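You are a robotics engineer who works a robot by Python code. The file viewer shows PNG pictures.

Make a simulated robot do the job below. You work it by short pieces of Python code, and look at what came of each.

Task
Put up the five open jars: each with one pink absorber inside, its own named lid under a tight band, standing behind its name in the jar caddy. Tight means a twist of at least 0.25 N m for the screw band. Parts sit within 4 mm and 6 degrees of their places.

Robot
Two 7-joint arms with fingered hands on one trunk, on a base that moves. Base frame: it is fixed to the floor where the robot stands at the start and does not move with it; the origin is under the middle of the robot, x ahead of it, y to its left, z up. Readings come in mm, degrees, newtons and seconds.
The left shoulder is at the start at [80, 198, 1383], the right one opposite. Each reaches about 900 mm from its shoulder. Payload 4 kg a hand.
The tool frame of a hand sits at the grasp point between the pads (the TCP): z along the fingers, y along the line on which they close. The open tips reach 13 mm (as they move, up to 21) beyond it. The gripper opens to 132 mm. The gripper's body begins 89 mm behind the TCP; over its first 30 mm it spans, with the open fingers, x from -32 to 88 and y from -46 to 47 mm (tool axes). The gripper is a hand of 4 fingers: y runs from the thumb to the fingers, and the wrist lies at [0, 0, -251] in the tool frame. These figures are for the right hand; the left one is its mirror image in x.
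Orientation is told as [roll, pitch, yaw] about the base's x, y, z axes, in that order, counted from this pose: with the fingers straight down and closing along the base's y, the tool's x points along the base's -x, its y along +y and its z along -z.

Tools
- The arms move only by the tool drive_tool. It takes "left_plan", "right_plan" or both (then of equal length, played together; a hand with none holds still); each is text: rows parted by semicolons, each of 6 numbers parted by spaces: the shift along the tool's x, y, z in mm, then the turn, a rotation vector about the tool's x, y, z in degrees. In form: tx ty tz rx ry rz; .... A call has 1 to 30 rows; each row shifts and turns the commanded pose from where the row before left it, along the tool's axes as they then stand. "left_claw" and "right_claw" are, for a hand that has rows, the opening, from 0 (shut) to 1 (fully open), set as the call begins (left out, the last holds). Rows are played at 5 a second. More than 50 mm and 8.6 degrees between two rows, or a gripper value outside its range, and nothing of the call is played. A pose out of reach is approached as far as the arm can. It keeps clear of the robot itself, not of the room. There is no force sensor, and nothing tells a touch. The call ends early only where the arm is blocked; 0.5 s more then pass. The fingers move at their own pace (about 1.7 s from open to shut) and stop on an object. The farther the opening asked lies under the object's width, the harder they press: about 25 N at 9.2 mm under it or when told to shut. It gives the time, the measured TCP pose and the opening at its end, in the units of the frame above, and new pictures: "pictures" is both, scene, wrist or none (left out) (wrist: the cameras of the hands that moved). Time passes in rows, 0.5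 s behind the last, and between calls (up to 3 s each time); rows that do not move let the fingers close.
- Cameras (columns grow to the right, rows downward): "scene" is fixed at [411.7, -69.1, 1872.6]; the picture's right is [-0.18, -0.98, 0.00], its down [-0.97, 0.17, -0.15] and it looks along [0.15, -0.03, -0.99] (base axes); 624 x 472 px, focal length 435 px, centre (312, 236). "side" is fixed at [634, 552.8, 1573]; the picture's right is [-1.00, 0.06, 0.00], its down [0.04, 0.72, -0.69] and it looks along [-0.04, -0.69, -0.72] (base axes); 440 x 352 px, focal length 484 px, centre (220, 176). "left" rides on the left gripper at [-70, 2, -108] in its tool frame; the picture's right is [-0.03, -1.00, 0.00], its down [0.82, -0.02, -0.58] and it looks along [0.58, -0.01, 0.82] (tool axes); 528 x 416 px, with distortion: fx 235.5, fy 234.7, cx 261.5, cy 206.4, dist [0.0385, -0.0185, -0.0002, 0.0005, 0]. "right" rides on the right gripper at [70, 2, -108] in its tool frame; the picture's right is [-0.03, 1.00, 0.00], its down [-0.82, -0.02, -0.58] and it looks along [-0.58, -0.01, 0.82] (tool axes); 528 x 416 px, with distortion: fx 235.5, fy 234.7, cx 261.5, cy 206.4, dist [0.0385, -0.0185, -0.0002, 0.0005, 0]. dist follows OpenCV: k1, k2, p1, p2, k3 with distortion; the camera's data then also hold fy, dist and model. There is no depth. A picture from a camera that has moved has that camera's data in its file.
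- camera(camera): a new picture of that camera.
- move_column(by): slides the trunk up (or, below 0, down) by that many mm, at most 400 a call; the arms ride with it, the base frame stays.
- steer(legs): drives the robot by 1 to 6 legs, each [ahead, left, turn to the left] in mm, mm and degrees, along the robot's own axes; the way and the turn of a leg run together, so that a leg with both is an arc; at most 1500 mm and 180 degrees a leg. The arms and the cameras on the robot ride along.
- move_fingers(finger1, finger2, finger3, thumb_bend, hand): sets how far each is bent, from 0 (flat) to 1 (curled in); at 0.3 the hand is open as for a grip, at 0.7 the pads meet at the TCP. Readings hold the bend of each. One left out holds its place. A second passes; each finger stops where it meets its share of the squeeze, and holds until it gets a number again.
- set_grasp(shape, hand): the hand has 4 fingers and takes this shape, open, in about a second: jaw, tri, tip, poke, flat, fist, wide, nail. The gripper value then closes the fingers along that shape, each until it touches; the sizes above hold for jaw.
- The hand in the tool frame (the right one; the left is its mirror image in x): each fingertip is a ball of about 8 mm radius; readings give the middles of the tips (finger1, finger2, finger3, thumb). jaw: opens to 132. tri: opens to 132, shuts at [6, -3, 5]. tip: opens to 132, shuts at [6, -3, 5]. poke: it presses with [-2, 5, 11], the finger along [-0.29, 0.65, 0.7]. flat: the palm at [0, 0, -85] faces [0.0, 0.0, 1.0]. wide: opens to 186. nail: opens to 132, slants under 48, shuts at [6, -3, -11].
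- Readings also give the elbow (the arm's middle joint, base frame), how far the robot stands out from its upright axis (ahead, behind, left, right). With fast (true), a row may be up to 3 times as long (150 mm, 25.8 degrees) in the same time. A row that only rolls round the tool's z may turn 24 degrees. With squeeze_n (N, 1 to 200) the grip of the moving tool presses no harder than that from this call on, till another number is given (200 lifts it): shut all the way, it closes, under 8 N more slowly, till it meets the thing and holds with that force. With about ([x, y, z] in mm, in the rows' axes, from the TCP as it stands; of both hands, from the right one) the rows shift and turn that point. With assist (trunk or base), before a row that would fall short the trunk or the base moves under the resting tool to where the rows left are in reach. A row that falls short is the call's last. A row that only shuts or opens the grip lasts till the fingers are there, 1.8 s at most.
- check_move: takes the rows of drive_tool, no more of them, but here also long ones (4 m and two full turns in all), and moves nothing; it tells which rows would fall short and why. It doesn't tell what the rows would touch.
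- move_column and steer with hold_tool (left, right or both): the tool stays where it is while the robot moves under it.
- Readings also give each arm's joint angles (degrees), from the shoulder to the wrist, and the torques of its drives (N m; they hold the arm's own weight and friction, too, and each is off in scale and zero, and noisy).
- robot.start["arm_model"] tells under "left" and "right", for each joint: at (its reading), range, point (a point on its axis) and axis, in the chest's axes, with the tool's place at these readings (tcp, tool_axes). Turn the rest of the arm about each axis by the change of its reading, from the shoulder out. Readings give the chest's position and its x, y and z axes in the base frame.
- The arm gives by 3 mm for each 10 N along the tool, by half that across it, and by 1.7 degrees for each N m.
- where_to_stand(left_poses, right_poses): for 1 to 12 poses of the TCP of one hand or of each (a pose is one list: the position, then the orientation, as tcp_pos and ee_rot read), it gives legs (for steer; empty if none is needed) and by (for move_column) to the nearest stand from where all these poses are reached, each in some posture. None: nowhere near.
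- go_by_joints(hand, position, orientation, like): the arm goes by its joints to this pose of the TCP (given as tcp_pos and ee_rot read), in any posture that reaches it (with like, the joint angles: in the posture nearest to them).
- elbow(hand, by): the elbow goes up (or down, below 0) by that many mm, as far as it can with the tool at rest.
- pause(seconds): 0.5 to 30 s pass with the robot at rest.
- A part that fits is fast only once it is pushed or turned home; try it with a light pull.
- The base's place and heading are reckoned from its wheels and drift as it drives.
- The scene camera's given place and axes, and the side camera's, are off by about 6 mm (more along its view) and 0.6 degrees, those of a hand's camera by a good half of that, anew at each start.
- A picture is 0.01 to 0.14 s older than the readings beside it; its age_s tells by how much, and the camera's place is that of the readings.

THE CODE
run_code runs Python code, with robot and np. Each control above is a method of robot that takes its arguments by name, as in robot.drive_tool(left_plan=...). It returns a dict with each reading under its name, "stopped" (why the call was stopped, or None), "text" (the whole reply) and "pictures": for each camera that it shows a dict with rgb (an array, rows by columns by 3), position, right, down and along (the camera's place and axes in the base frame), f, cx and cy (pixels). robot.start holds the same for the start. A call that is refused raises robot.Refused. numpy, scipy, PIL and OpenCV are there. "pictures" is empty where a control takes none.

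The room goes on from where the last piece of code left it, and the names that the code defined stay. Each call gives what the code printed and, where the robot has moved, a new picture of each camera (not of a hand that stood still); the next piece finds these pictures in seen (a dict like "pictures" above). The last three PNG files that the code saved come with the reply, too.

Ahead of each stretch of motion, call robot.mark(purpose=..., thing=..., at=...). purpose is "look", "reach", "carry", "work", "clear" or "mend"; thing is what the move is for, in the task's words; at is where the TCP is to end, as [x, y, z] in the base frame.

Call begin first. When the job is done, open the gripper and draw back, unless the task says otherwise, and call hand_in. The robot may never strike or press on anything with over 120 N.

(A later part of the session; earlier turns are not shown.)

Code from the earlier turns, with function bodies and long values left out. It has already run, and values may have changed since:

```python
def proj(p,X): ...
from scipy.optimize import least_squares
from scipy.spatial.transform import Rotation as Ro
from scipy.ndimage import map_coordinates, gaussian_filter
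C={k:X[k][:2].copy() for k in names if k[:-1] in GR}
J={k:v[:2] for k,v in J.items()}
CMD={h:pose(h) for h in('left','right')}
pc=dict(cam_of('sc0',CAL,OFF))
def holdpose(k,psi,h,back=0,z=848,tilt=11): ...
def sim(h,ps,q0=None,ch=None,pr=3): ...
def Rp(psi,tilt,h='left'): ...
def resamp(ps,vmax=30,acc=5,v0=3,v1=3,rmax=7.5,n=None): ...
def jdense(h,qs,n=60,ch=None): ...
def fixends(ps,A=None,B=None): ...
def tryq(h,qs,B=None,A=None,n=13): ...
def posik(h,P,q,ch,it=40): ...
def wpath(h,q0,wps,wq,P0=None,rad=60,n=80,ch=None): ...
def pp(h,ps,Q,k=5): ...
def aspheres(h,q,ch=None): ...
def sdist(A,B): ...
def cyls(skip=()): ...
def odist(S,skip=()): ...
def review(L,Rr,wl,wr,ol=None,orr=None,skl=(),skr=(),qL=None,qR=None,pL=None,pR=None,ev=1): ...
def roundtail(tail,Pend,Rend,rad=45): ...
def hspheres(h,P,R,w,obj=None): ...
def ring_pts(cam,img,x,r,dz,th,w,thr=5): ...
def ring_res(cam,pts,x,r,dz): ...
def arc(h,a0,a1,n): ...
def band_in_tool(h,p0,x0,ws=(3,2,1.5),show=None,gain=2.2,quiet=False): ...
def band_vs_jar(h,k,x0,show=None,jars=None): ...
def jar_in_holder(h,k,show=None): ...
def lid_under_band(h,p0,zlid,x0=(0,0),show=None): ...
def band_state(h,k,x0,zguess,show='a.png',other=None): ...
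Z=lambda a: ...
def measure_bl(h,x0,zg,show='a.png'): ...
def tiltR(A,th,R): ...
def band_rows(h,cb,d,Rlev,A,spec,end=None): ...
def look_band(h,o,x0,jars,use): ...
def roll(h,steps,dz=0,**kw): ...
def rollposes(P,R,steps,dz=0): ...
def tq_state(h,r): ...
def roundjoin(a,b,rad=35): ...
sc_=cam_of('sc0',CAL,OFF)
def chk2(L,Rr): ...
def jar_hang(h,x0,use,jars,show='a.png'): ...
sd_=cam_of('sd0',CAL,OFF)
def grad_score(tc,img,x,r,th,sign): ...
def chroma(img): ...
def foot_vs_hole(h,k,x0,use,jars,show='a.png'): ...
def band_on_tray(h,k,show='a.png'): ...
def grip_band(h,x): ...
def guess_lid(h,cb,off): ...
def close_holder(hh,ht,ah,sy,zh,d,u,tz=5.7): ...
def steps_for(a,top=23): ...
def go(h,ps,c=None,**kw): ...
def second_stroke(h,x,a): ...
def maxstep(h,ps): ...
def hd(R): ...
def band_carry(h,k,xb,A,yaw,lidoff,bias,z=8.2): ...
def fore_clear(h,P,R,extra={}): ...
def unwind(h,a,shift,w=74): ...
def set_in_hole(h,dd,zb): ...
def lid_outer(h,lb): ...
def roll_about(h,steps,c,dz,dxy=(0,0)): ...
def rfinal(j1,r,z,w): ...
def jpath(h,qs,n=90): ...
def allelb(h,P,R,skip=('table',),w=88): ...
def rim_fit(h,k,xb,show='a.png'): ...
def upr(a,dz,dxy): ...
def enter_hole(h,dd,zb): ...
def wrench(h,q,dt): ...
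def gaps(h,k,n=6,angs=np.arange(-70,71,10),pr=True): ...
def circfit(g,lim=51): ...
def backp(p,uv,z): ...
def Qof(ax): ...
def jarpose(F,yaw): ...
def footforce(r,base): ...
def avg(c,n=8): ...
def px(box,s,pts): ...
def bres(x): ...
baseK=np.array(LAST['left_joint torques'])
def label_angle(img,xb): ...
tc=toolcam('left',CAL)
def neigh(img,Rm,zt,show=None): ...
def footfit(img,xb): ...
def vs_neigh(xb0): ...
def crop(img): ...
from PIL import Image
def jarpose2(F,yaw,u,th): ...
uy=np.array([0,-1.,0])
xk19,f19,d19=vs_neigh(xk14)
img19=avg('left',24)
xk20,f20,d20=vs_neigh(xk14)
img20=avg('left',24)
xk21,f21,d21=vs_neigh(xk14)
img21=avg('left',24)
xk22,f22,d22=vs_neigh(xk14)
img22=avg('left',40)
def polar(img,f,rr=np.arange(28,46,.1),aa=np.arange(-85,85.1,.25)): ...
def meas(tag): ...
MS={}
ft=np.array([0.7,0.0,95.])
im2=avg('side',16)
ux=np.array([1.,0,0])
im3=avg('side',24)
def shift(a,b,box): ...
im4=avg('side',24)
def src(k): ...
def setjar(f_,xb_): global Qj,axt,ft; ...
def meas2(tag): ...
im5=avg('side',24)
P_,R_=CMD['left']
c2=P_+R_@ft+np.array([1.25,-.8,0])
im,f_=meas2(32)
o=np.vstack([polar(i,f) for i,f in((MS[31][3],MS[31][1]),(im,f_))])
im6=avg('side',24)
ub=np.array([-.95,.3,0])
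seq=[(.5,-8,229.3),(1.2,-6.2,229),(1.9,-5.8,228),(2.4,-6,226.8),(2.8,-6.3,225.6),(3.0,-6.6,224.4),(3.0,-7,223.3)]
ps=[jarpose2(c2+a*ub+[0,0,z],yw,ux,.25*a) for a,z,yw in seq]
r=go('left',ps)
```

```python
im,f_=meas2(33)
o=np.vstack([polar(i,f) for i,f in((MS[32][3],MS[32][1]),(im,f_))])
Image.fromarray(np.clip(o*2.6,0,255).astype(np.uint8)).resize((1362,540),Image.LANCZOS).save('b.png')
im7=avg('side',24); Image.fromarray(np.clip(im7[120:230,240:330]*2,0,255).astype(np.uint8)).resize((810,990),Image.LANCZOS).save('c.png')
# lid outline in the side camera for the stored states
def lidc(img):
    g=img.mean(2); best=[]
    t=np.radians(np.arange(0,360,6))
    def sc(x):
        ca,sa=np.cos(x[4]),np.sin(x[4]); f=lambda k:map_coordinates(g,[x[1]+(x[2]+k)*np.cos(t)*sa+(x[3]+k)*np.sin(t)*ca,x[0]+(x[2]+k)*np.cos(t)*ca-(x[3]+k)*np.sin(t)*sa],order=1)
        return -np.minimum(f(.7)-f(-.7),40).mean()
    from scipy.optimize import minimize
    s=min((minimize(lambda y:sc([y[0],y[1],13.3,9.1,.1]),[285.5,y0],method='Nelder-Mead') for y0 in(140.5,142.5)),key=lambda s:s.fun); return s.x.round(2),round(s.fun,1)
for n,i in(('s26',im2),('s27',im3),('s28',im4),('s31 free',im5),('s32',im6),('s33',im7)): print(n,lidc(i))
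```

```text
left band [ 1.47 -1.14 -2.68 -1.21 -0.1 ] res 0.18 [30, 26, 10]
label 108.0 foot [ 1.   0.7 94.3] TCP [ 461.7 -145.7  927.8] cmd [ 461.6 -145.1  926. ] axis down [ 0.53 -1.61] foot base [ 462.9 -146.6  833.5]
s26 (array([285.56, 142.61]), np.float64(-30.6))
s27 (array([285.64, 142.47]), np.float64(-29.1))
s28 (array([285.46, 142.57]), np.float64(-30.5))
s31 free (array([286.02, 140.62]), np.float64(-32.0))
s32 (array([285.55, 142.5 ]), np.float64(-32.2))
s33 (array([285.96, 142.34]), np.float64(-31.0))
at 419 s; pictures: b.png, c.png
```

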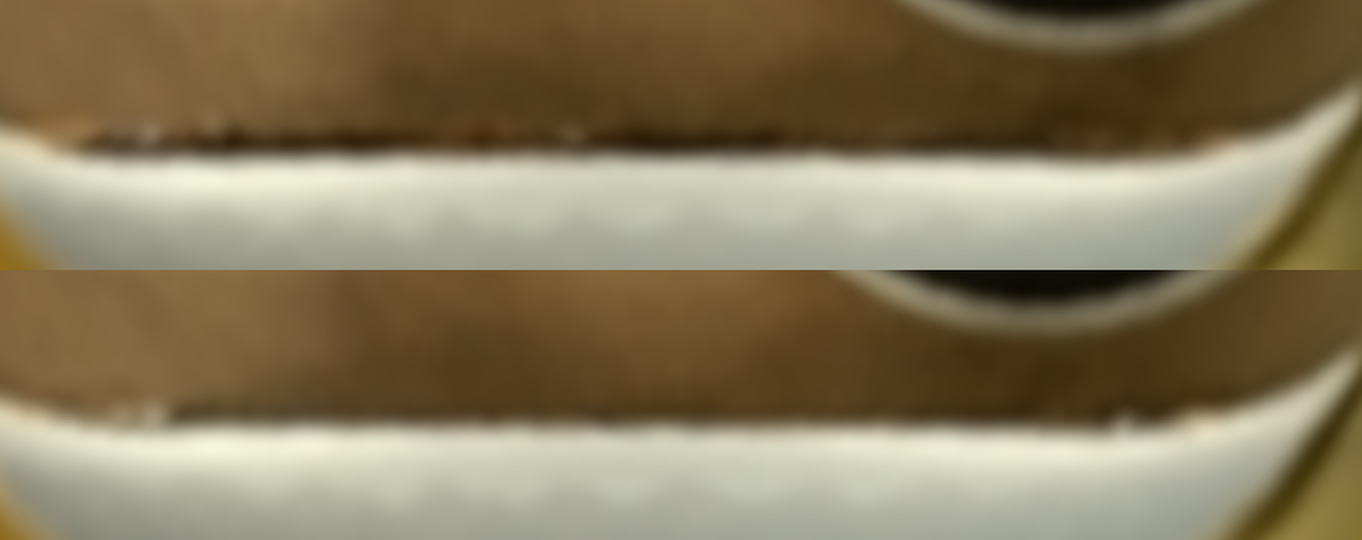

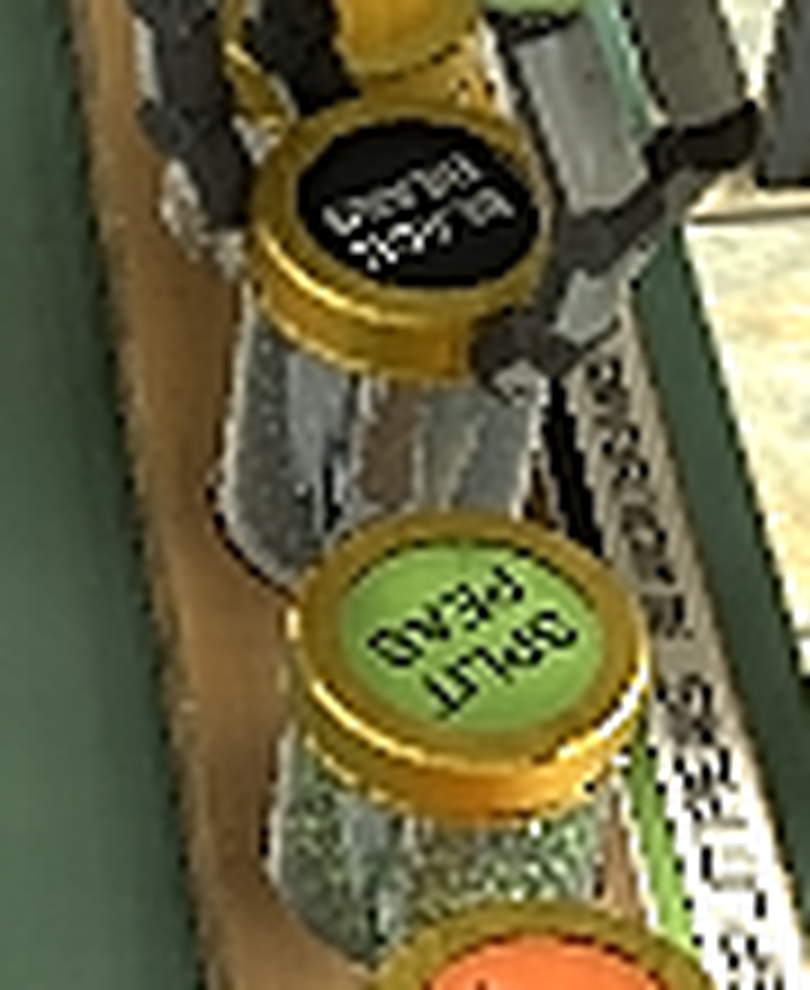

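```python
robot.mark(purpose="mend",thing="black beans jar, eased off the front edge of its hole",at=[460,-146,930])
seq=[(-2.4,.7,-6,224.8,.5),(-1.8,.5,-4.2,226,.2),(-1.4,.4,-2.9,226.3,0),(-2.2,.3,-2.6,226.3,.1),(-3.0,.3,-2.8,226.3,.3)]
ps=[jarpose2(c2+[x,y,z],yw,ux,t) for x,y,z,yw,t in seq]
r=go('left',ps)
footforce(r,baseK); tq_state('left',r)
```

```text
t 420.3 stopped None chest [195.4, -159.6, 1312.5]
  left [461.6, -146.7, 930.2] [0.3, 0.1, -133.7] err [0.8, -1.0, -0.0] [-0.56, -0.48, 0.0] w 57.6 
    q [-44.7, -54.5, 81.0, 89.5, 66.4, -155.6, 67.7] tq [-0.43, 2.36, 8.29, 6.59, 0.01, -0.74, -0.26] 
    tips [[-18.1, 35.5, 3.5], [17.4, 36.3, 4.7], [18.0, -37.9, 5.1], [-20.2, -37.1, 5.5]]
force on foot [ 3.1 -3.4  0.4] res [-1.6  0.8  0.8 -1.3  0.1 -0.4 -0.8]
  j7 67.7 tq7 -0.26 lag 0.0 z 930.2 w 57.6 tips x [-18.1, 17.4, 18.0, -20.2] | holder [0.02, 6.71, 11.18, 8.7, 0.7, 0.23, 0.05] (38, 8)
at 420 s; pictures: scene, side
```

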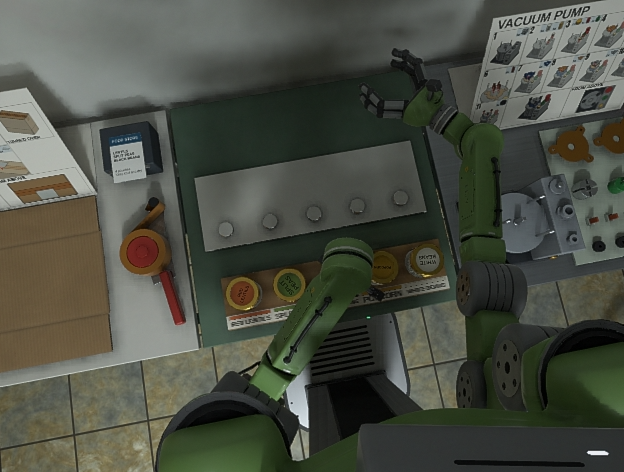

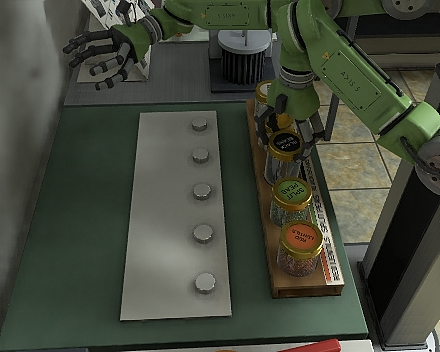

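```python
im,f_=meas2(34)
o=np.vstack([polar(i,f) for i,f in((MS[32][3],MS[32][1]),(MS[33][3],MS[33][1]),(im,f_))])
Image.fromarray(np.clip(o*2.6,0,255).astype(np.uint8)).resize((1362,810),Image.LANCZOS).save('b.png')
im8=avg('side',24); Image.fromarray(np.clip(im8[120:230,240:330]*2,0,255).astype(np.uint8)).resize((810,990),Image.LANCZOS).save('c.png')
print(lidc(im8))
# plate-plane rectification: foot against the printed black bar and the caddy's edge
def rect(tag,zp=835.5,s=.2,span=(-75,60,-70,30)):
    xb_,f_,_,img,Pn,Rn_=MS[tag]; Fb=Rn_@f_
    zrel=zp-(Pn[2])
    xs=np.arange(span[0],span[1],s); ys=np.arange(span[2],span[3],s); gx,gy=np.meshgrid(xs,ys)
    X=np.c_[Fb[0]+gx.ravel(),Fb[1]+gy.ravel(),zrel+0*gx.ravel()]@Rn_
    uv=proj(tc,X)[:,::-1].T
    return np.stack([map_coordinates(img[...,c],uv,order=1) for c in range(3)],1).reshape(*gx.shape,3),xs,ys
tiles=[]
for k in (25,28,30,31,32,33,34):
    R_i,xs,ys=rect(k); tiles.append(R_i[::-1])
    g=R_i.mean(2)
    # black bar: darkest column band between y=-45..-25
    rows_=(ys>-44)&(ys<-28); pr=g[rows_].mean(0); m=(xs>-62)&(xs<-38); w=np.clip(np.percentile(pr[m],50)*.7-pr[m],0,None); xbar=(w@xs[m])/w.sum()
    col=(np.abs(xs-xbar)<1.5); pc_=g[:,col].mean(1); m2=(ys>-58)&(ys<-40); d=np.gradient(pc_); w=np.clip(-d[m2]-.3*(-d[m2]).max(),0,None); yend=(w@ys[m2])/w.sum()
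    print(k,'bar x',round(xbar,2),'bar end y',round(yend,2))
o=np.vstack([np.hstack(tiles[:2]),np.hstack(tiles[4:6])]); Image.fromarray(np.clip(o*2,0,255).astype(np.uint8)).save('a.png')
```

```text
left band [ 1.11 -1.12 -2.79 -1.19 -0.5 ] res 0.16 [28, 25, 11]
label 109.0 foot [ 1.3  1.3 94.2] TCP [ 460.8 -146.2  929.3] cmd [ 460.8 -145.7  930.2] axis down [ 1.26 -1.08] foot base [ 462.9 -146.4  835.1]
(array([286.45, 141.88]), np.float64(-31.6))
25 bar x -48.62 bar end y -47.82
28 bar x -48.45 bar end y -47.69
30 bar x -48.69 bar end y -48.43
31 bar x -46.71 bar end y -49.25
32 bar x -48.37 bar end y -48.48
33 bar x -47.47 bar end y -47.26
34 bar x -47.72 bar end y -47.4
at 420 s; pictures: b.png, c.png, a.png
```

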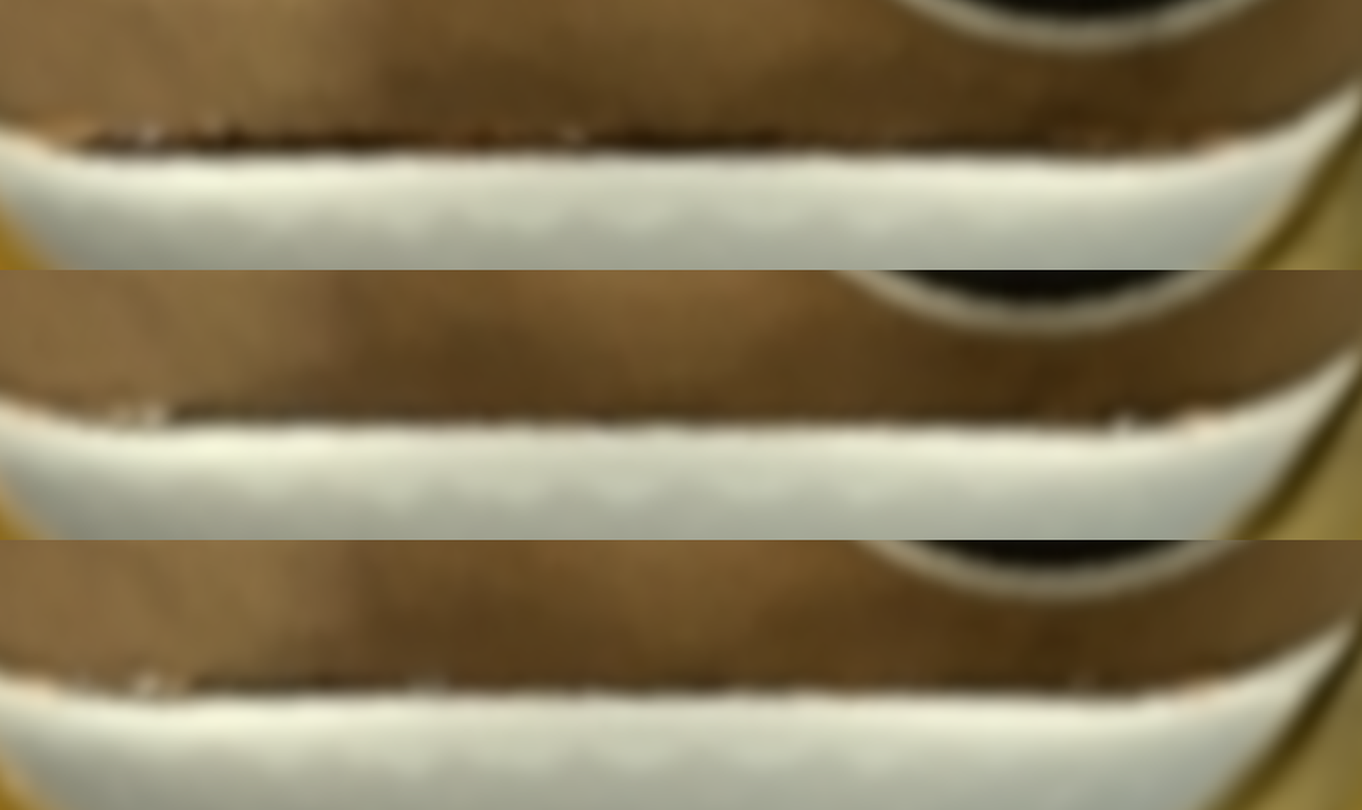

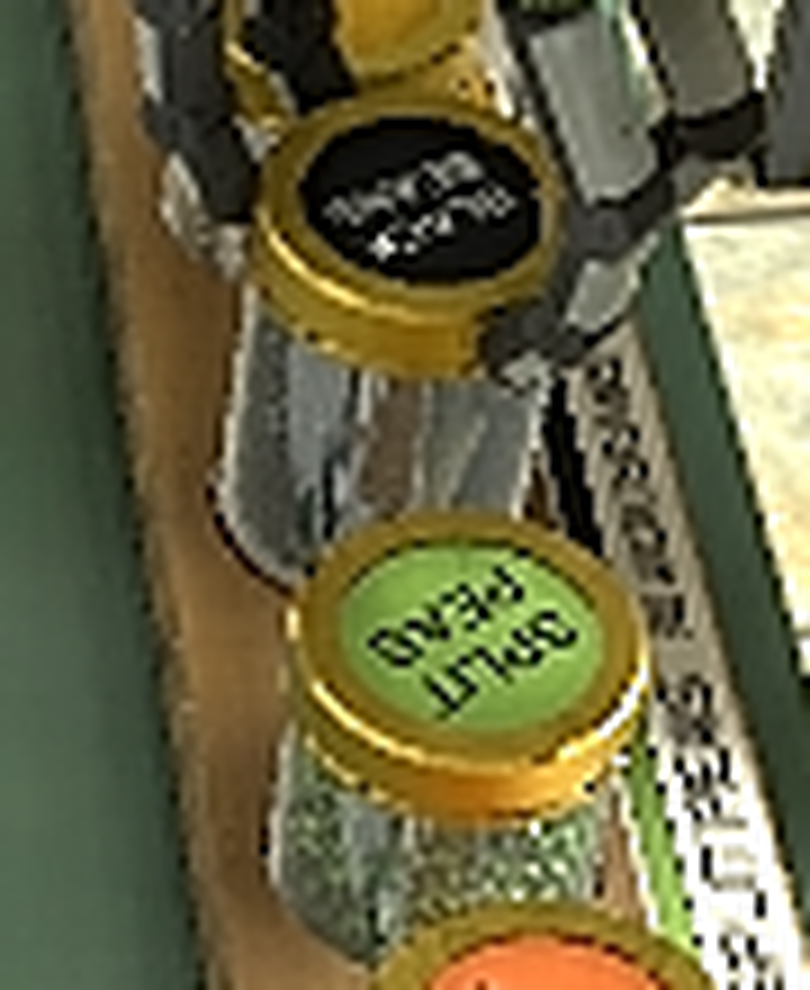

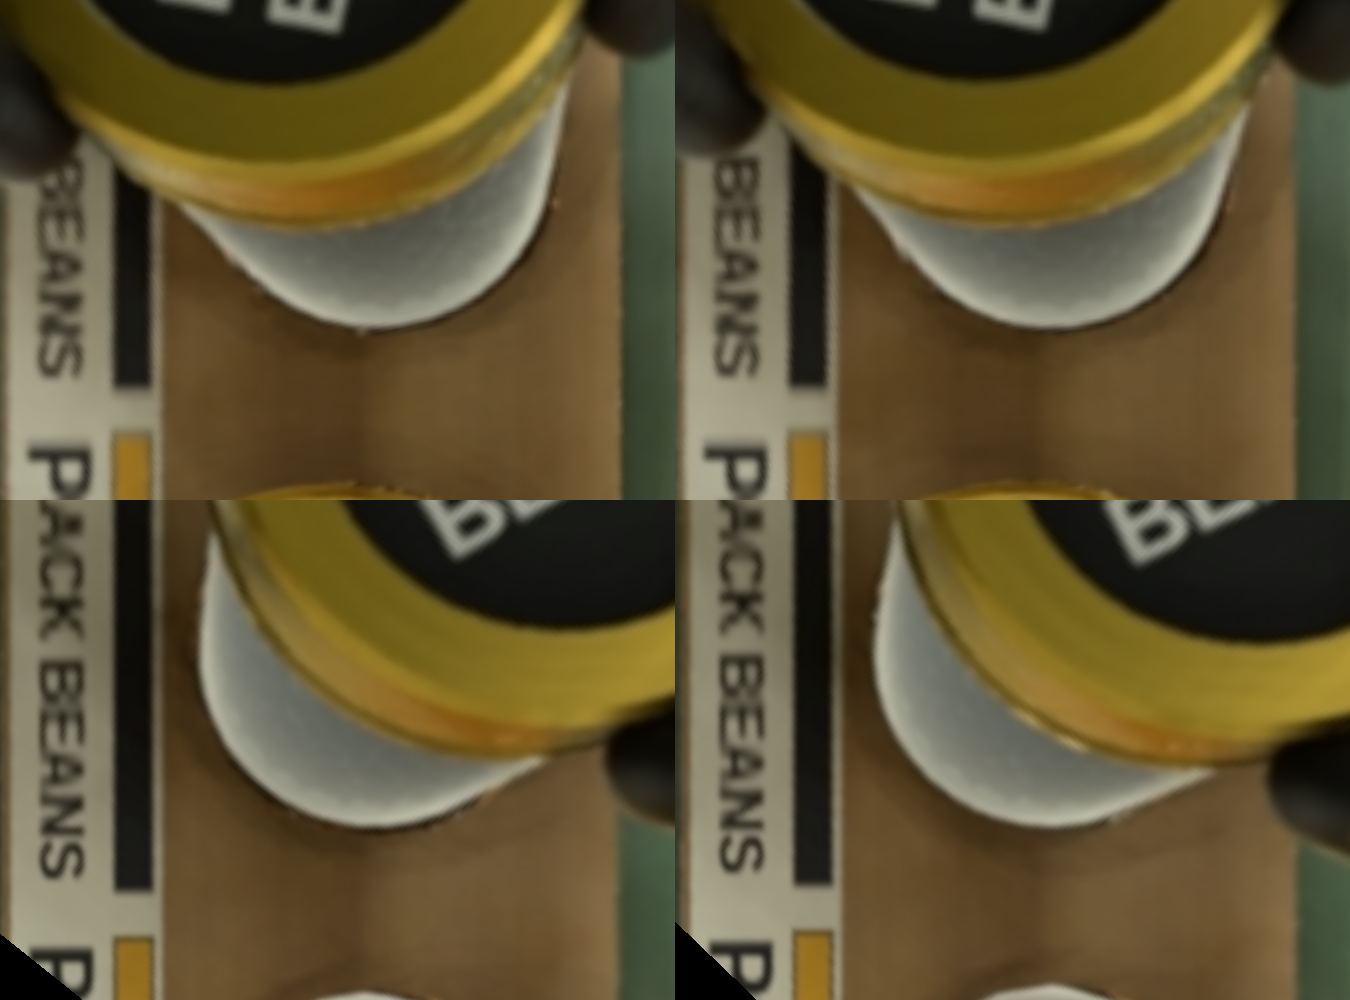

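```python
from scipy.optimize import minimize
def sampler(cam,img):
    def f(X): 
        uv=proj(cam,X)[:,::-1].T; return np.stack([map_coordinates(img[...,c],uv,order=3) for c in range(3)],1)
    return f
res={}
for nm,cam in(('sc_',sc_),('sd_',sd_)):
    img=cam['rgb'].astype(float); S=sampler(cam,img); print(nm)
    for k in range(5):
        c=C['hole%d'%k]; t=np.radians(np.arange(0,360,3)); rr=np.arange(31,42.01,.25)
        if nm=='sd_': t=np.radians(np.r_[np.arange(-15,25,3),np.arange(155,195,3),np.arange(25,155,6)])
        pts=[]
        for a in t:
            v=S(np.c_[c[0]+rr*np.cos(a),c[1]+rr*np.sin(a),836+0*rr]); v=v[:,0]; g=np.gradient(v); g[rr>40]=0; j=g.argmax()
            if g[j]>.4: w=np.clip(g-.5*g[j],0,None)*(np.abs(rr-rr[j])<2.6); r_=w@rr/w.sum(); pts.append(c+r_*np.array([np.cos(a),np.sin(a)]))
        pts=np.array(pts); s=least_squares(lambda y:np.linalg.norm(pts-y[:2],axis=1)-y[2],np.r_[c,36.5],loss='soft_l1',f_scale=.3)
        xs=np.arange(c[0]-58,c[0]-39,.2); pr=np.mean([S(np.c_[xs,c[1]+dy+0*xs,836+0*xs]) for dy in np.arange(-38,39,2)],0)
        b=pr[:,2]; m=(xs>c[0]-55.5)&(xs<c[0]-43); lo=b[m].min(); hi=b[(xs<c[0]-53)].max(); w=np.clip((lo+hi)/2-b,0,None)*m
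        ex=np.arange(c[0]+42,c[0]+56,.2); pe=np.mean([S(np.c_[ex,c[1]+dy+0*ex,836+0*ex]) for dy in np.arange(-50,51,2)],0); ge=-np.gradient(pe[:,0]); we=np.clip(ge-.5*ge.max(),0,None)
        print(k,'hole',s.x.round(2),len(pts),'bar dx',round(s.x[0]-w@xs/max(w.sum(),1e-9),2),'edge dx',round(we@ex/we.sum()-s.x[0],2))
for k in (25,28,30,31,32,33,34):
    R_i,xs,ys=rect(k,span=(-75,60,-70,30)); g=R_i
    rows_=(ys>-44)&(ys<-28); pr=g[rows_].mean(0).mean(1); m=(xs>-62)&(xs<-38); w=np.clip(np.percentile(pr[m],50)*.7-pr[m],0,None); xbar=(w@xs[m])/w.sum()
    col=(np.abs(xs-xbar)<1.5); b=g[:,col,2].mean(1); d=np.gradient(b)
    m2=(ys>-52)&(ys<-43); w=np.clip(-d[m2]-.3*(-d[m2]).max(),0,None); y1=(w@ys[m2])/w.sum()
    m3=(ys>-62)&(ys<-52); w=np.clip(d[m3]-.3*(d[m3]).max(),0,None); y2=(w@ys[m3])/w.sum()
    pe=g[(ys>-50)&(ys<-30)].mean(0)[:,0]; m4=(xs>42)&(xs<56); ge=-np.gradient(pe)[m4]; we=np.clip(ge-.5*ge.max(),0,None)
    print(k,'bar x',round(xbar,2),'edge x',round(we@xs[m4]/we.sum(),2),'ends',round(y1,2),round(y2,2),'foot-centre y',round(-(y1+y2)/2-52.5,2))
```

```text
sc_
0 hole [462.5   62.67  36.14] 120 bar dx 48.7 edge dx 48.2
1 hole [462.6  -41.97  36.39] 120 bar dx 48.52 edge dx 48.36
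2 hole [ 462.56 -146.62   36.24] 120 bar dx 48.14 edge dx 48.74
3 hole [ 462.91 -251.49   36.25] 120 bar dx 48.11 edge dx 48.7
4 hole [ 463.24 -356.66   36.27] 120 bar dx 47.04 edge dx 48.55
sd_
0 hole [463.19  63.9   35.43] 50 bar dx 49.56 edge dx 50.46
1 hole [462.06 -42.54  34.63] 37 bar dx 47.18 edge dx 52.57
2 hole [ 463.88 -146.77   35.59] 34 bar dx 48.74 edge dx 49.61
3 hole [ 463.86 -250.13   35.3 ] 49 bar dx 49.7 edge dx 49.82
4 hole [ 463.02 -356.21   36.27] 48 bar dx 48.6 edge dx 48.15
25 bar x -48.62 edge x 49.1 ends -47.83 -56.73 foot-centre y -0.22
28 bar x -48.45 edge x 48.85 ends -47.68 -56.52 foot-centre y -0.4
30 bar x -48.69 edge x 48.96 ends -48.45 -57.33 foot-centre y 0.39
31 bar x -46.71 edge x 49.99 ends -49.26 -58.3 foot-centre y 1.28
32 bar x -48.37 edge x 48.51 ends -48.49 -57.34 foot-centre y 0.42
33 bar x -47.47 edge x 49.11 ends -47.25 -56.09 foot-centre y -0.83
34 bar x -47.72 edge x 48.85 ends -47.41 -56.26 foot-centre y -0.66
at 420 s; pictures: none, as the robot has not moved
```

```python
import re
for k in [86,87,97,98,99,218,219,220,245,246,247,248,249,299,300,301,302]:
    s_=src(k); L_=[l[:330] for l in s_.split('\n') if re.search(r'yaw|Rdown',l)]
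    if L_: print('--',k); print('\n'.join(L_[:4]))
def text_angle(cam,img,c,z,rad=22):
    S=sampler(cam,img); gx,gy=np.meshgrid(np.arange(-rad,rad+.01,.4),np.arange(-rad,rad+.01,.4)); v=S(np.c_[c[0]+gx.ravel(),c[1]+gy.ravel(),z+0*gx.ravel()]).mean(1).reshape(gx.shape)
    m=np.hypot(gx,gy)<rad; w=np.abs(v-np.median(v[m]))*m; w=np.clip(w-np.percentile(w[m],55),0,None); best=[]
    for a in np.arange(0,180,.5):
        t=gx*np.cos(np.radians(a))+gy*np.sin(np.radians(a)); h_=np.histogram(t[m],np.arange(-25,25.1,.5),weights=w[m])[0]; best.append((np.sum(np.convolve(h_,[1,3,4,3,1])**2),a))
    return max(best)[1],v
for k in range(5): print('tray lid',k,text_angle(sc_,sc_['rgb'].astype(float),C['lid%d'%k],819)[0])
print('K on table',text_angle(pc,pc['rgb'].astype(float),J['K'],899)[0])
cur=avg('scene',12); cs=avg('side',16); tiles=[]
for n,k in(('R',0),('G',1),('Y',3),('W',4)):
    a,v=text_angle(sc_,cur,C['hole%d'%k],906); tiles.append(v); print(n,'scene',a,'side',text_angle(sd_,cs,C['hole%d'%k],906)[0])
print('K side',text_angle(sd_,cs,C['hole2']+[-2,1],930)[0])
```

```text
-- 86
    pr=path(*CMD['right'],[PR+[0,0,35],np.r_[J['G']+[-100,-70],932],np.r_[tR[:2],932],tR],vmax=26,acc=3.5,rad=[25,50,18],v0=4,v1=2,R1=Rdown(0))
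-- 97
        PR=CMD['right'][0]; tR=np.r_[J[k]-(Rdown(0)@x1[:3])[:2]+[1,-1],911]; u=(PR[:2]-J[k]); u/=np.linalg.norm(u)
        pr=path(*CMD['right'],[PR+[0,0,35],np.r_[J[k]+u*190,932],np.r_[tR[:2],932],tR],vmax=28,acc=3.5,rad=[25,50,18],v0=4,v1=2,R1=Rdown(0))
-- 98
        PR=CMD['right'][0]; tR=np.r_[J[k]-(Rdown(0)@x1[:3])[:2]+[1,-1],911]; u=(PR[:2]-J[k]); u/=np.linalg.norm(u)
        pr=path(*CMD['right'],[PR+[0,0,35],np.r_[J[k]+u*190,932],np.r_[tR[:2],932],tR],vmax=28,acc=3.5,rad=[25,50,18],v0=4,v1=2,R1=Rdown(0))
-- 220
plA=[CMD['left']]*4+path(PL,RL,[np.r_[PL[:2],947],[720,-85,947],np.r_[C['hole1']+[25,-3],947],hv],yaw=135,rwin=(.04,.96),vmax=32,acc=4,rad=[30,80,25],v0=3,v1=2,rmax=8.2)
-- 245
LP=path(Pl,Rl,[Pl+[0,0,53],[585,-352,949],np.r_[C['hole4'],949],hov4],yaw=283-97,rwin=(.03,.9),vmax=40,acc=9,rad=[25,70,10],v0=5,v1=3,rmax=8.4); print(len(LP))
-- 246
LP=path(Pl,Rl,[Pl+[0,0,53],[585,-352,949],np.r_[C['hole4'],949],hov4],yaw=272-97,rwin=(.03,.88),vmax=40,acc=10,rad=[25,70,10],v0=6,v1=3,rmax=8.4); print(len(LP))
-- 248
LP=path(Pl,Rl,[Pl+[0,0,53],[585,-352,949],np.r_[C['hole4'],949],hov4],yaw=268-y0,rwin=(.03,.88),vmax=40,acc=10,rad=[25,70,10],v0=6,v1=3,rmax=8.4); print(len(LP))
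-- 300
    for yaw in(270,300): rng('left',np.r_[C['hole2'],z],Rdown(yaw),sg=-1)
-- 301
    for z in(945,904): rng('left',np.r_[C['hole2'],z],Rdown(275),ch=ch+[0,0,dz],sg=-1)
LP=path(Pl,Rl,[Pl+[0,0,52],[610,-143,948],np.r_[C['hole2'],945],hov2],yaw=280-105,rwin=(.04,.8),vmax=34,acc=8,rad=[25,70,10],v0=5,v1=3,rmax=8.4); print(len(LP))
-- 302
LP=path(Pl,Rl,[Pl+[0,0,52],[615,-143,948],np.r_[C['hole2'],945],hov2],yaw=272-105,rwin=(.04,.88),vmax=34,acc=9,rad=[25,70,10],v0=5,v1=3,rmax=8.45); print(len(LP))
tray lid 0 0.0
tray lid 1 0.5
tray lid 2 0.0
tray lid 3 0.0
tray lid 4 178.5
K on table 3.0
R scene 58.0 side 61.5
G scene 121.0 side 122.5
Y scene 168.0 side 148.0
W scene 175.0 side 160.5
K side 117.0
at 420 s; pictures: none, as the robot has not moved
```

```python
robot.mark(purpose="mend",thing="black beans jar, turned over its hole in the jar caddy",at=[463,-147,939])
c3=c2+np.array([.1,-.45,0])
seq=[(-1.6,.3,-1.5,226.3),(-.5,.1,2.5,226.3),(0,0,7,228),(0,0,9,234),(0,0,9,240),(0,0,7.5,243.2),(0,0,6,243.5)]
ps=[jarpose2(c3+[x,y,z],yw,uy,.35) for x,y,z,yw in seq]
r=go('left',ps)
footforce(r,baseK); tq_state('left',r)
```

```text
t 421.9 stopped None chest [194.9, -159.1, 1312.5]
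  left [464.8, -146.4, 937.2] [-0.2, 0.6, -116.4] err [0.9, 0.7, -1.8] [-0.16, -0.12, 0.1] w 57.7 
    q [-44.8, -58.5, 88.9, 83.7, 63.2, -152.5, 82.0] tq [-0.07, 4.68, 10.3, 8.41, 0.08, -0.11, -0.27] 
    tips [[-18.9, 36.2, 5.7], [17.4, 36.3, 4.7], [18.0, -37.9, 5.1], [-20.2, -37.1, 5.5]]
force on foot [-0.1  0.1 -0.8] res [-0.6  0.3  0.2 -0.4  0.  -0.1 -0.5]
  j7 82.0 tq7 -0.27 lag 0.1 z 937.2 w 57.7 tips x [-18.9, 17.4, 18.0, -20.2] | holder [0.15, 6.91, 11.07, 8.58, 0.71, 0.24, 0.08] (38, 8)
at 422 s; pictures: scene, left, side
```

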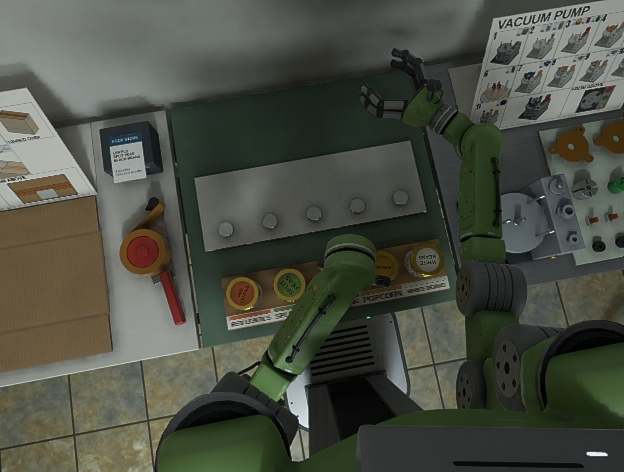

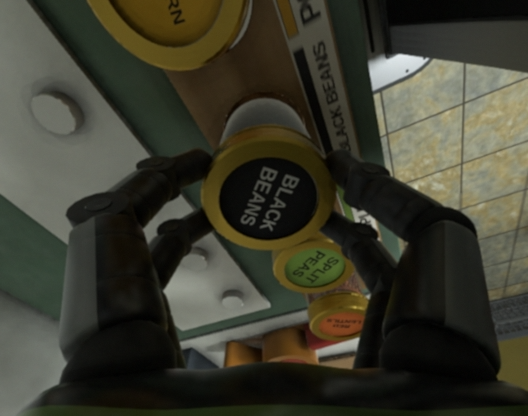

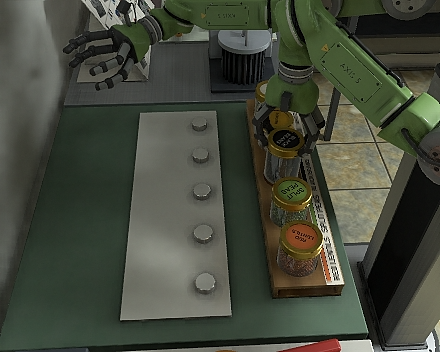

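```python
def barpos(k,zp=835.5):
    R_i,xs,ys=rect(k,zp=zp,span=(-75,60,-70,30)); g=R_i
    rows_=(ys>-44)&(ys<-28); pr=g[rows_].mean(0).mean(1); m=(xs>-62)&(xs<-38); w=np.clip(np.percentile(pr[m],50)*.7-pr[m],0,None); xbar=(w@xs[m])/w.sum()
    col=(np.abs(xs-xbar)<1.5); b=g[:,col,2].mean(1); d=np.gradient(b)
    m2=(ys>-52)&(ys<-43); w=np.clip(-d[m2]-.3*(-d[m2]).max(),0,None); y1=(w@ys[m2])/w.sum()
    m3=(ys>-62)&(ys<-52); w=np.clip(d[m3]-.3*(d[m3]).max(),0,None); y2=(w@ys[m3])/w.sum()
    pe=g[(ys>-50)&(ys<-30)].mean(0)[:,0]; m4=(xs>42)&(xs<56); ge=-np.gradient(pe)[m4]; we=np.clip(ge-.5*ge.max(),0,None); xe=we@xs[m4]/we.sum()
    return np.array([xbar,xe,y1,y2]),R_i
def footoff(k):
    v,R_i=barpos(k); w=v[1]-v[0]
    # pick the plate height that gives the known bar-to-edge width
    Pn=MS[k][4]; zp=835.5+(w/96.9-1)*(Pn[2]+108-835.5); v,R_i=barpos(k,zp)
    o=np.array([(-v[0]-v[1])/2+.05,-(v[2]+v[3])/2-52.5]); print(k,v.round(2),'plate z',round(zp,1),'bottom above plate',round(Pn[2]-MS[k][0][2]-99-zp,1),'foot-centre',o.round(2)); return o,R_i
im,f_=meas2(35)
for k in (25,26,27,28,30,31,32,33,34,35): o,R_i=footoff(k)
Image.fromarray(np.clip(R_i[::-1]*2.4,0,255).astype(np.uint8)).resize((1350,1000),Image.LANCZOS).save('a.png')
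```

```text
left band [ 1.12 -1.02 -2.67 -1.14 -0.01] res 0.174 [29, 25, 15]
label 109.0 foot [ 1.7  0.1 94.3] TCP [ 463.8 -146.2  937.5] cmd [ 463.9 -147.1  939. ] axis down [0.8  0.55] foot base [ 464.7 -143.8  843.2]
25 [-48.03  48.86 -48.01 -56.83] plate z 837.2 bottom above plate -6.1 foot-centre [-0.36 -0.08]
26 [-48.13  48.76 -47.92 -56.73] plate z 834.4 bottom above plate -6.1 foot-centre [-0.27 -0.18]
27 [-48.04  48.86 -47.96 -56.83] plate z 836.9 bottom above plate -6.2 foot-centre [-0.36 -0.1 ]
28 [-48.19  48.71 -47.77 -56.58] plate z 836.3 bottom above plate -6.1 foot-centre [-0.21 -0.32]
30 [-48.17  48.71 -48.6  -57.42] plate z 837.1 bottom above plate -2.3 foot-centre [-0.22  0.51]
31 [-46.72  50.18 -49.23 -58.29] plate z 835.1 bottom above plate -0.1 foot-centre [-1.68  1.26]
32 [-48.37  48.53 -48.49 -57.34] plate z 835.5 bottom above plate -3.2 foot-centre [-0.03  0.42]
33 [-47.47  49.43 -47.23 -56.1 ] plate z 834.8 bottom above plate -3.3 foot-centre [-0.93 -0.83]
34 [-47.72  49.18 -47.39 -56.27] plate z 834.8 bottom above plate -1.7 foot-centre [-0.68 -0.67]
35 [-49.38  47.52 -49.38 -58.24] plate z 835.5 bottom above plate 5.7 foot-centre [0.98 1.31]
at 422 s; pictures: a.png
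```

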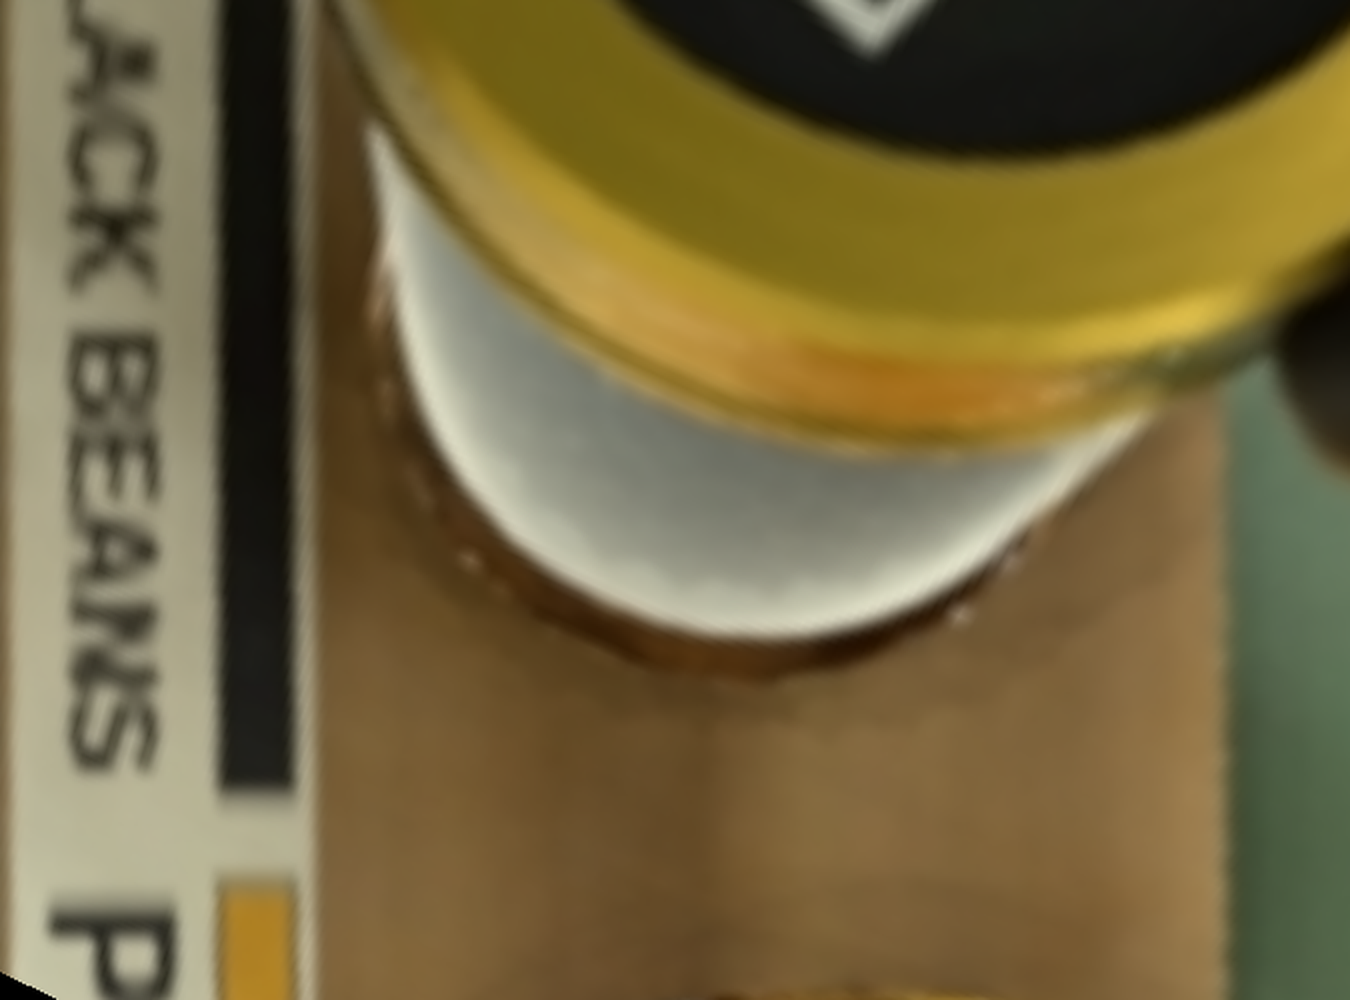

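```python
setjar([1.7,.1,94.3],[1.12,-1.02,-2.67])
P_,R_=CMD['left']; c4=P_+R_@ft+np.array([-1.25,-1.2,0]); print(c4,c3)
robot.mark(purpose="carry",thing="black beans jar into its place in the jar caddy",at=[463,-147,905])
ps=[jarpose2(c4+[0,0,z],243.5,uy,.35) for z in(-1.5,-4.5,-7.3)]
r=go('left',ps)
footforce(r,baseK); tq_state('left',r)
```

```text
[ 463.47724974 -145.53093149  844.01619503] [ 463.87807684 -144.80142986  838.01013919]
t 422.9 stopped None chest [196.0, -159.8, 1312.5]
  left [463.9, -147.2, 931.3] [-0.5, 0.0, -116.6] err [0.0, 0.4, -0.4] [-0.12, -0.3, -0.1] w 57.7 
    q [-44.0, -57.6, 87.3, 83.8, 63.0, -151.3, 80.6] tq [-0.15, 4.48, 10.1, 7.81, 0.05, -0.19, -0.29] 
    tips [[-18.9, 36.2, 5.7], [17.4, 36.3, 4.7], [18.0, -37.9, 5.1], [-20.2, -37.1, 5.5]]
force on foot [ 0.1 -0.2  0. ] res [-0.8  0.6  0.7 -1.2  0.1 -0.3 -1. ]
  j7 80.6 tq7 -0.29 lag -0.1 z 931.3 w 57.7 tips x [-18.9, 17.4, 18.0, -20.2] | holder [-0.08, 7.06, 11.26, 8.65, 0.7, 0.22, 0.06] (38, 8)
at 423 s; pictures: scene, left, side
```

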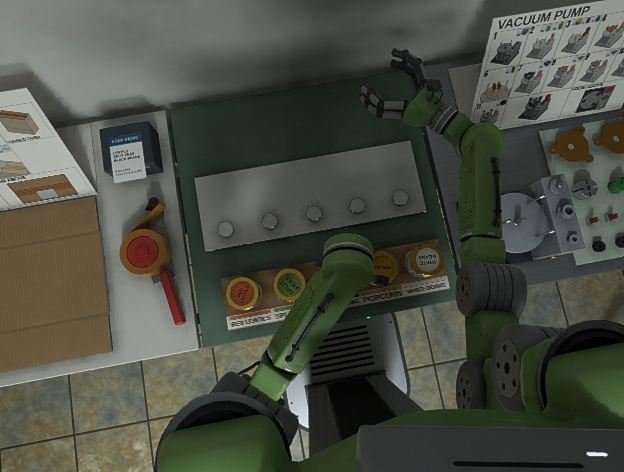

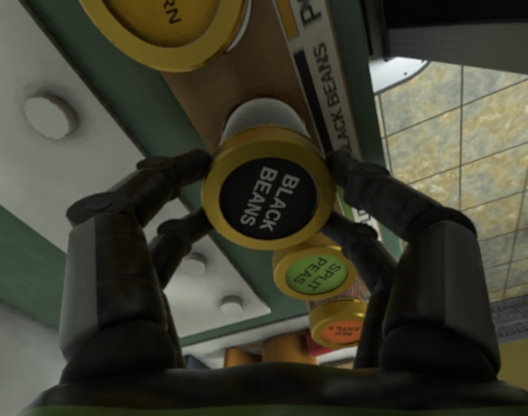

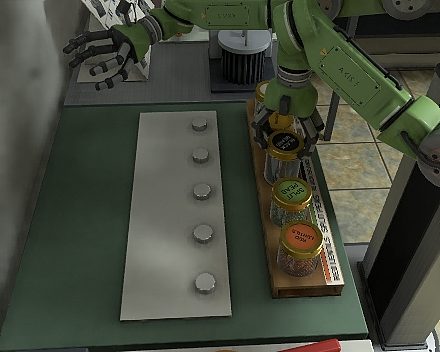

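```python
im,f_=meas2(36); o36,R_i=footoff(36)
Image.fromarray(np.clip(R_i[::-1]*2.4,0,255).astype(np.uint8)).resize((1350,1000),Image.LANCZOS).save('a.png')
```

```text
left band [ 1.04 -1.07 -2.84 -0.84 -0.07] res 0.144 [28, 25, 15]
label 109.0 foot [ 1.7  0.1 94.2] TCP [ 463.3 -146.3  930.8] cmd [ 463.9 -147.6  931.7] axis down [0.28 0.2 ] foot base [ 463.4 -144.6  836.7]
36 [-48.69  48.22 -48.88 -57.8 ] plate z 835.4 bottom above plate -0.7 foot-centre [0.28 0.84]
at 423 s; pictures: a.png
```

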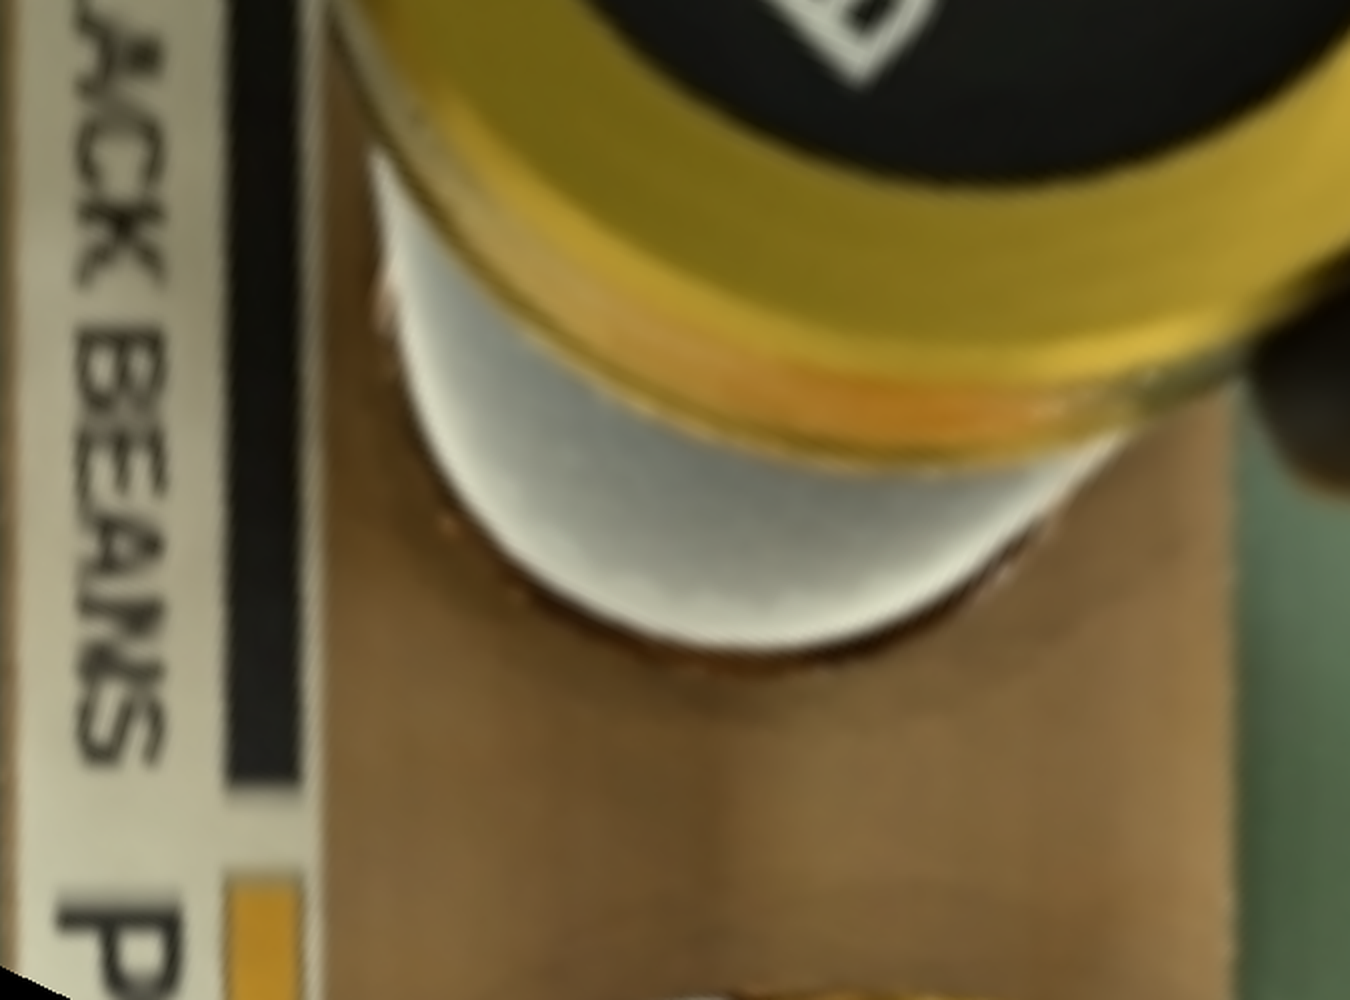

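```python
c5=c4+np.array([-.6,-.85,-7.3])
seq=[(.8,.2),(1,0),(1,-1.2),(1,-3.5),(1,-6),(1,-8.2)]
ps=[jarpose2(c4+[0,0,-7.3]+a*np.array([-.6,-.85,0])+[0,0,z],243.5,uy,.3) for a,z in seq]
r=go('left',ps)
F=footforce(r,baseK); tq_state('left',r)
ez=r['left_tcp_pos'][2]-CMD['left'][0][2]; print('z error',ez)
if ez<2.2 and F[2]<6.5:
    P_,R_=CMD['left']; r=go('left',[(P_+[0,0,-z],R_) for z in(4,9,14,17.5,20)]); footforce(r,baseK)
```

```text
t 424.4 stopped None chest [192.1, -157.2, 1312.6]
  left [464.1, -147.8, 930.1] [-0.1, -0.7, -116.5] err [0.8, 0.5, 6.6] [-0.87, -0.34, 0.0] w 57.7 
    q [-43.8, -57.1, 86.2, 84.4, 62.6, -150.1, 79.6] tq [-0.77, -0.41, 3.5, 3.05, -0.01, 0.05, -0.29] 
    tips [[-18.4, 36.1, 4.1], [17.4, 36.3, 4.7], [18.0, -37.9, 5.1], [-20.2, -37.1, 5.5]]
force on foot [-1.1  0.8 18.2] res [-2.2 -1.   1.2 -0.7 -0.5  0.2 -0.8]
  j7 79.6 tq7 -0.29 lag -0.01 z 930.1 w 57.7 tips x [-18.4, 17.4, 18.0, -20.2] | holder [-0.08, 6.76, 11.39, 8.59, 0.67, 0.23, 0.05] (38, 8)
z error 6.589453201920037
at 424 s; pictures: scene, side
```

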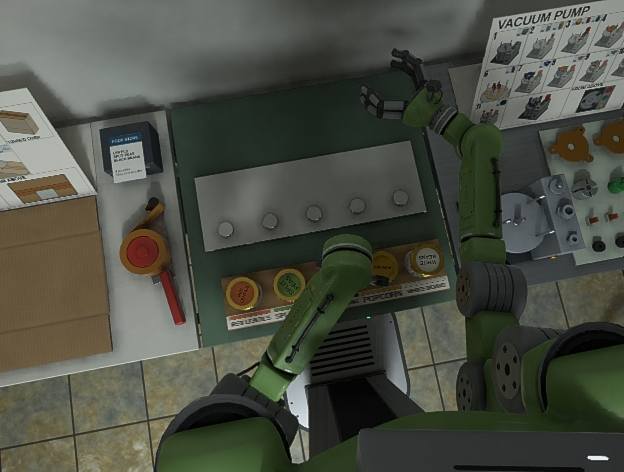

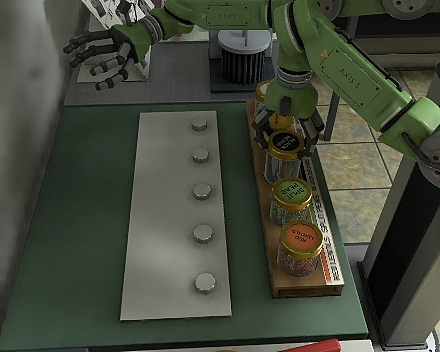

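```python
im,f_=meas2(37); o37,R_i=footoff(37)
Image.fromarray(np.clip(R_i[::-1]*2.4,0,255).astype(np.uint8)).resize((1350,1000),Image.LANCZOS).save('a.png')
# earlier rim stops, with their poses rebuilt from the printed readings
for k,xb_,f_,img,Pn,rpy in((19,xk19,f19,img19,[463.5,-148.1,929.8],[0.2,-0.9,-71.7]),(20,xk20,f20,img20,[462.8,-147.3,929.0],[0,-1.3,-71.9]),(21,xk21,f21,img21,[464.7,-147.4,928.6],[0,-1.1,-76.1]),(22,xk22,f22,img22,[461.9,-145.9,929.7],[0,-1.4,-75.2])):
    Rn_=Ro.from_euler('xyz',rpy,degrees=True).as_matrix()@np.diag([-1.,1,-1]); MS[k]=(xb_,f_,None,img,np.array(Pn),Rn_); footoff(k)
footoff(23); footoff(24);
```

```text
left band [ 1.21 -1.1  -3.25 -0.62  0.75] res 0.177 [30, 25, 14]
label 109.0 foot [ 2.5 -0.4 93.8] TCP [ 462.6 -147.6  928.4] cmd [ 463.3 -148.3  923.5] axis down [0.25 0.1 ] foot base [ 462.6 -145.8  834.6]
37 [-47.98  48.92 -47.16 -56.  ] plate z 834.9 bottom above plate -2.3 foot-centre [-0.42 -0.92]
19 [-48.53  48.36 -48.13 -57.01] plate z 836.8 bottom above plate -3.1 foot-centre [0.14 0.07]
20 [-48.55  48.35 -47.79 -56.64] plate z 835.9 bottom above plate -2.8 foot-centre [ 0.15 -0.28]
21 [-48.53  48.36 -48.05 -56.95] plate z 835.8 bottom above plate -3.3 foot-centre [0.14 0.  ]
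22 [-47.73  49.16 -47.26 -56.13] plate z 837.1 bottom above plate -3.9 foot-centre [-0.66 -0.81]
23 [-48.76  48.14 -48.11 -56.97] plate z 835.7 bottom above plate -3.5 foot-centre [0.36 0.04]
24 [-48.5   48.39 -48.25 -57.06] plate z 835.8 bottom above plate -5.0 foot-centre [0.1  0.15]
at 424 s; pictures: a.png
```

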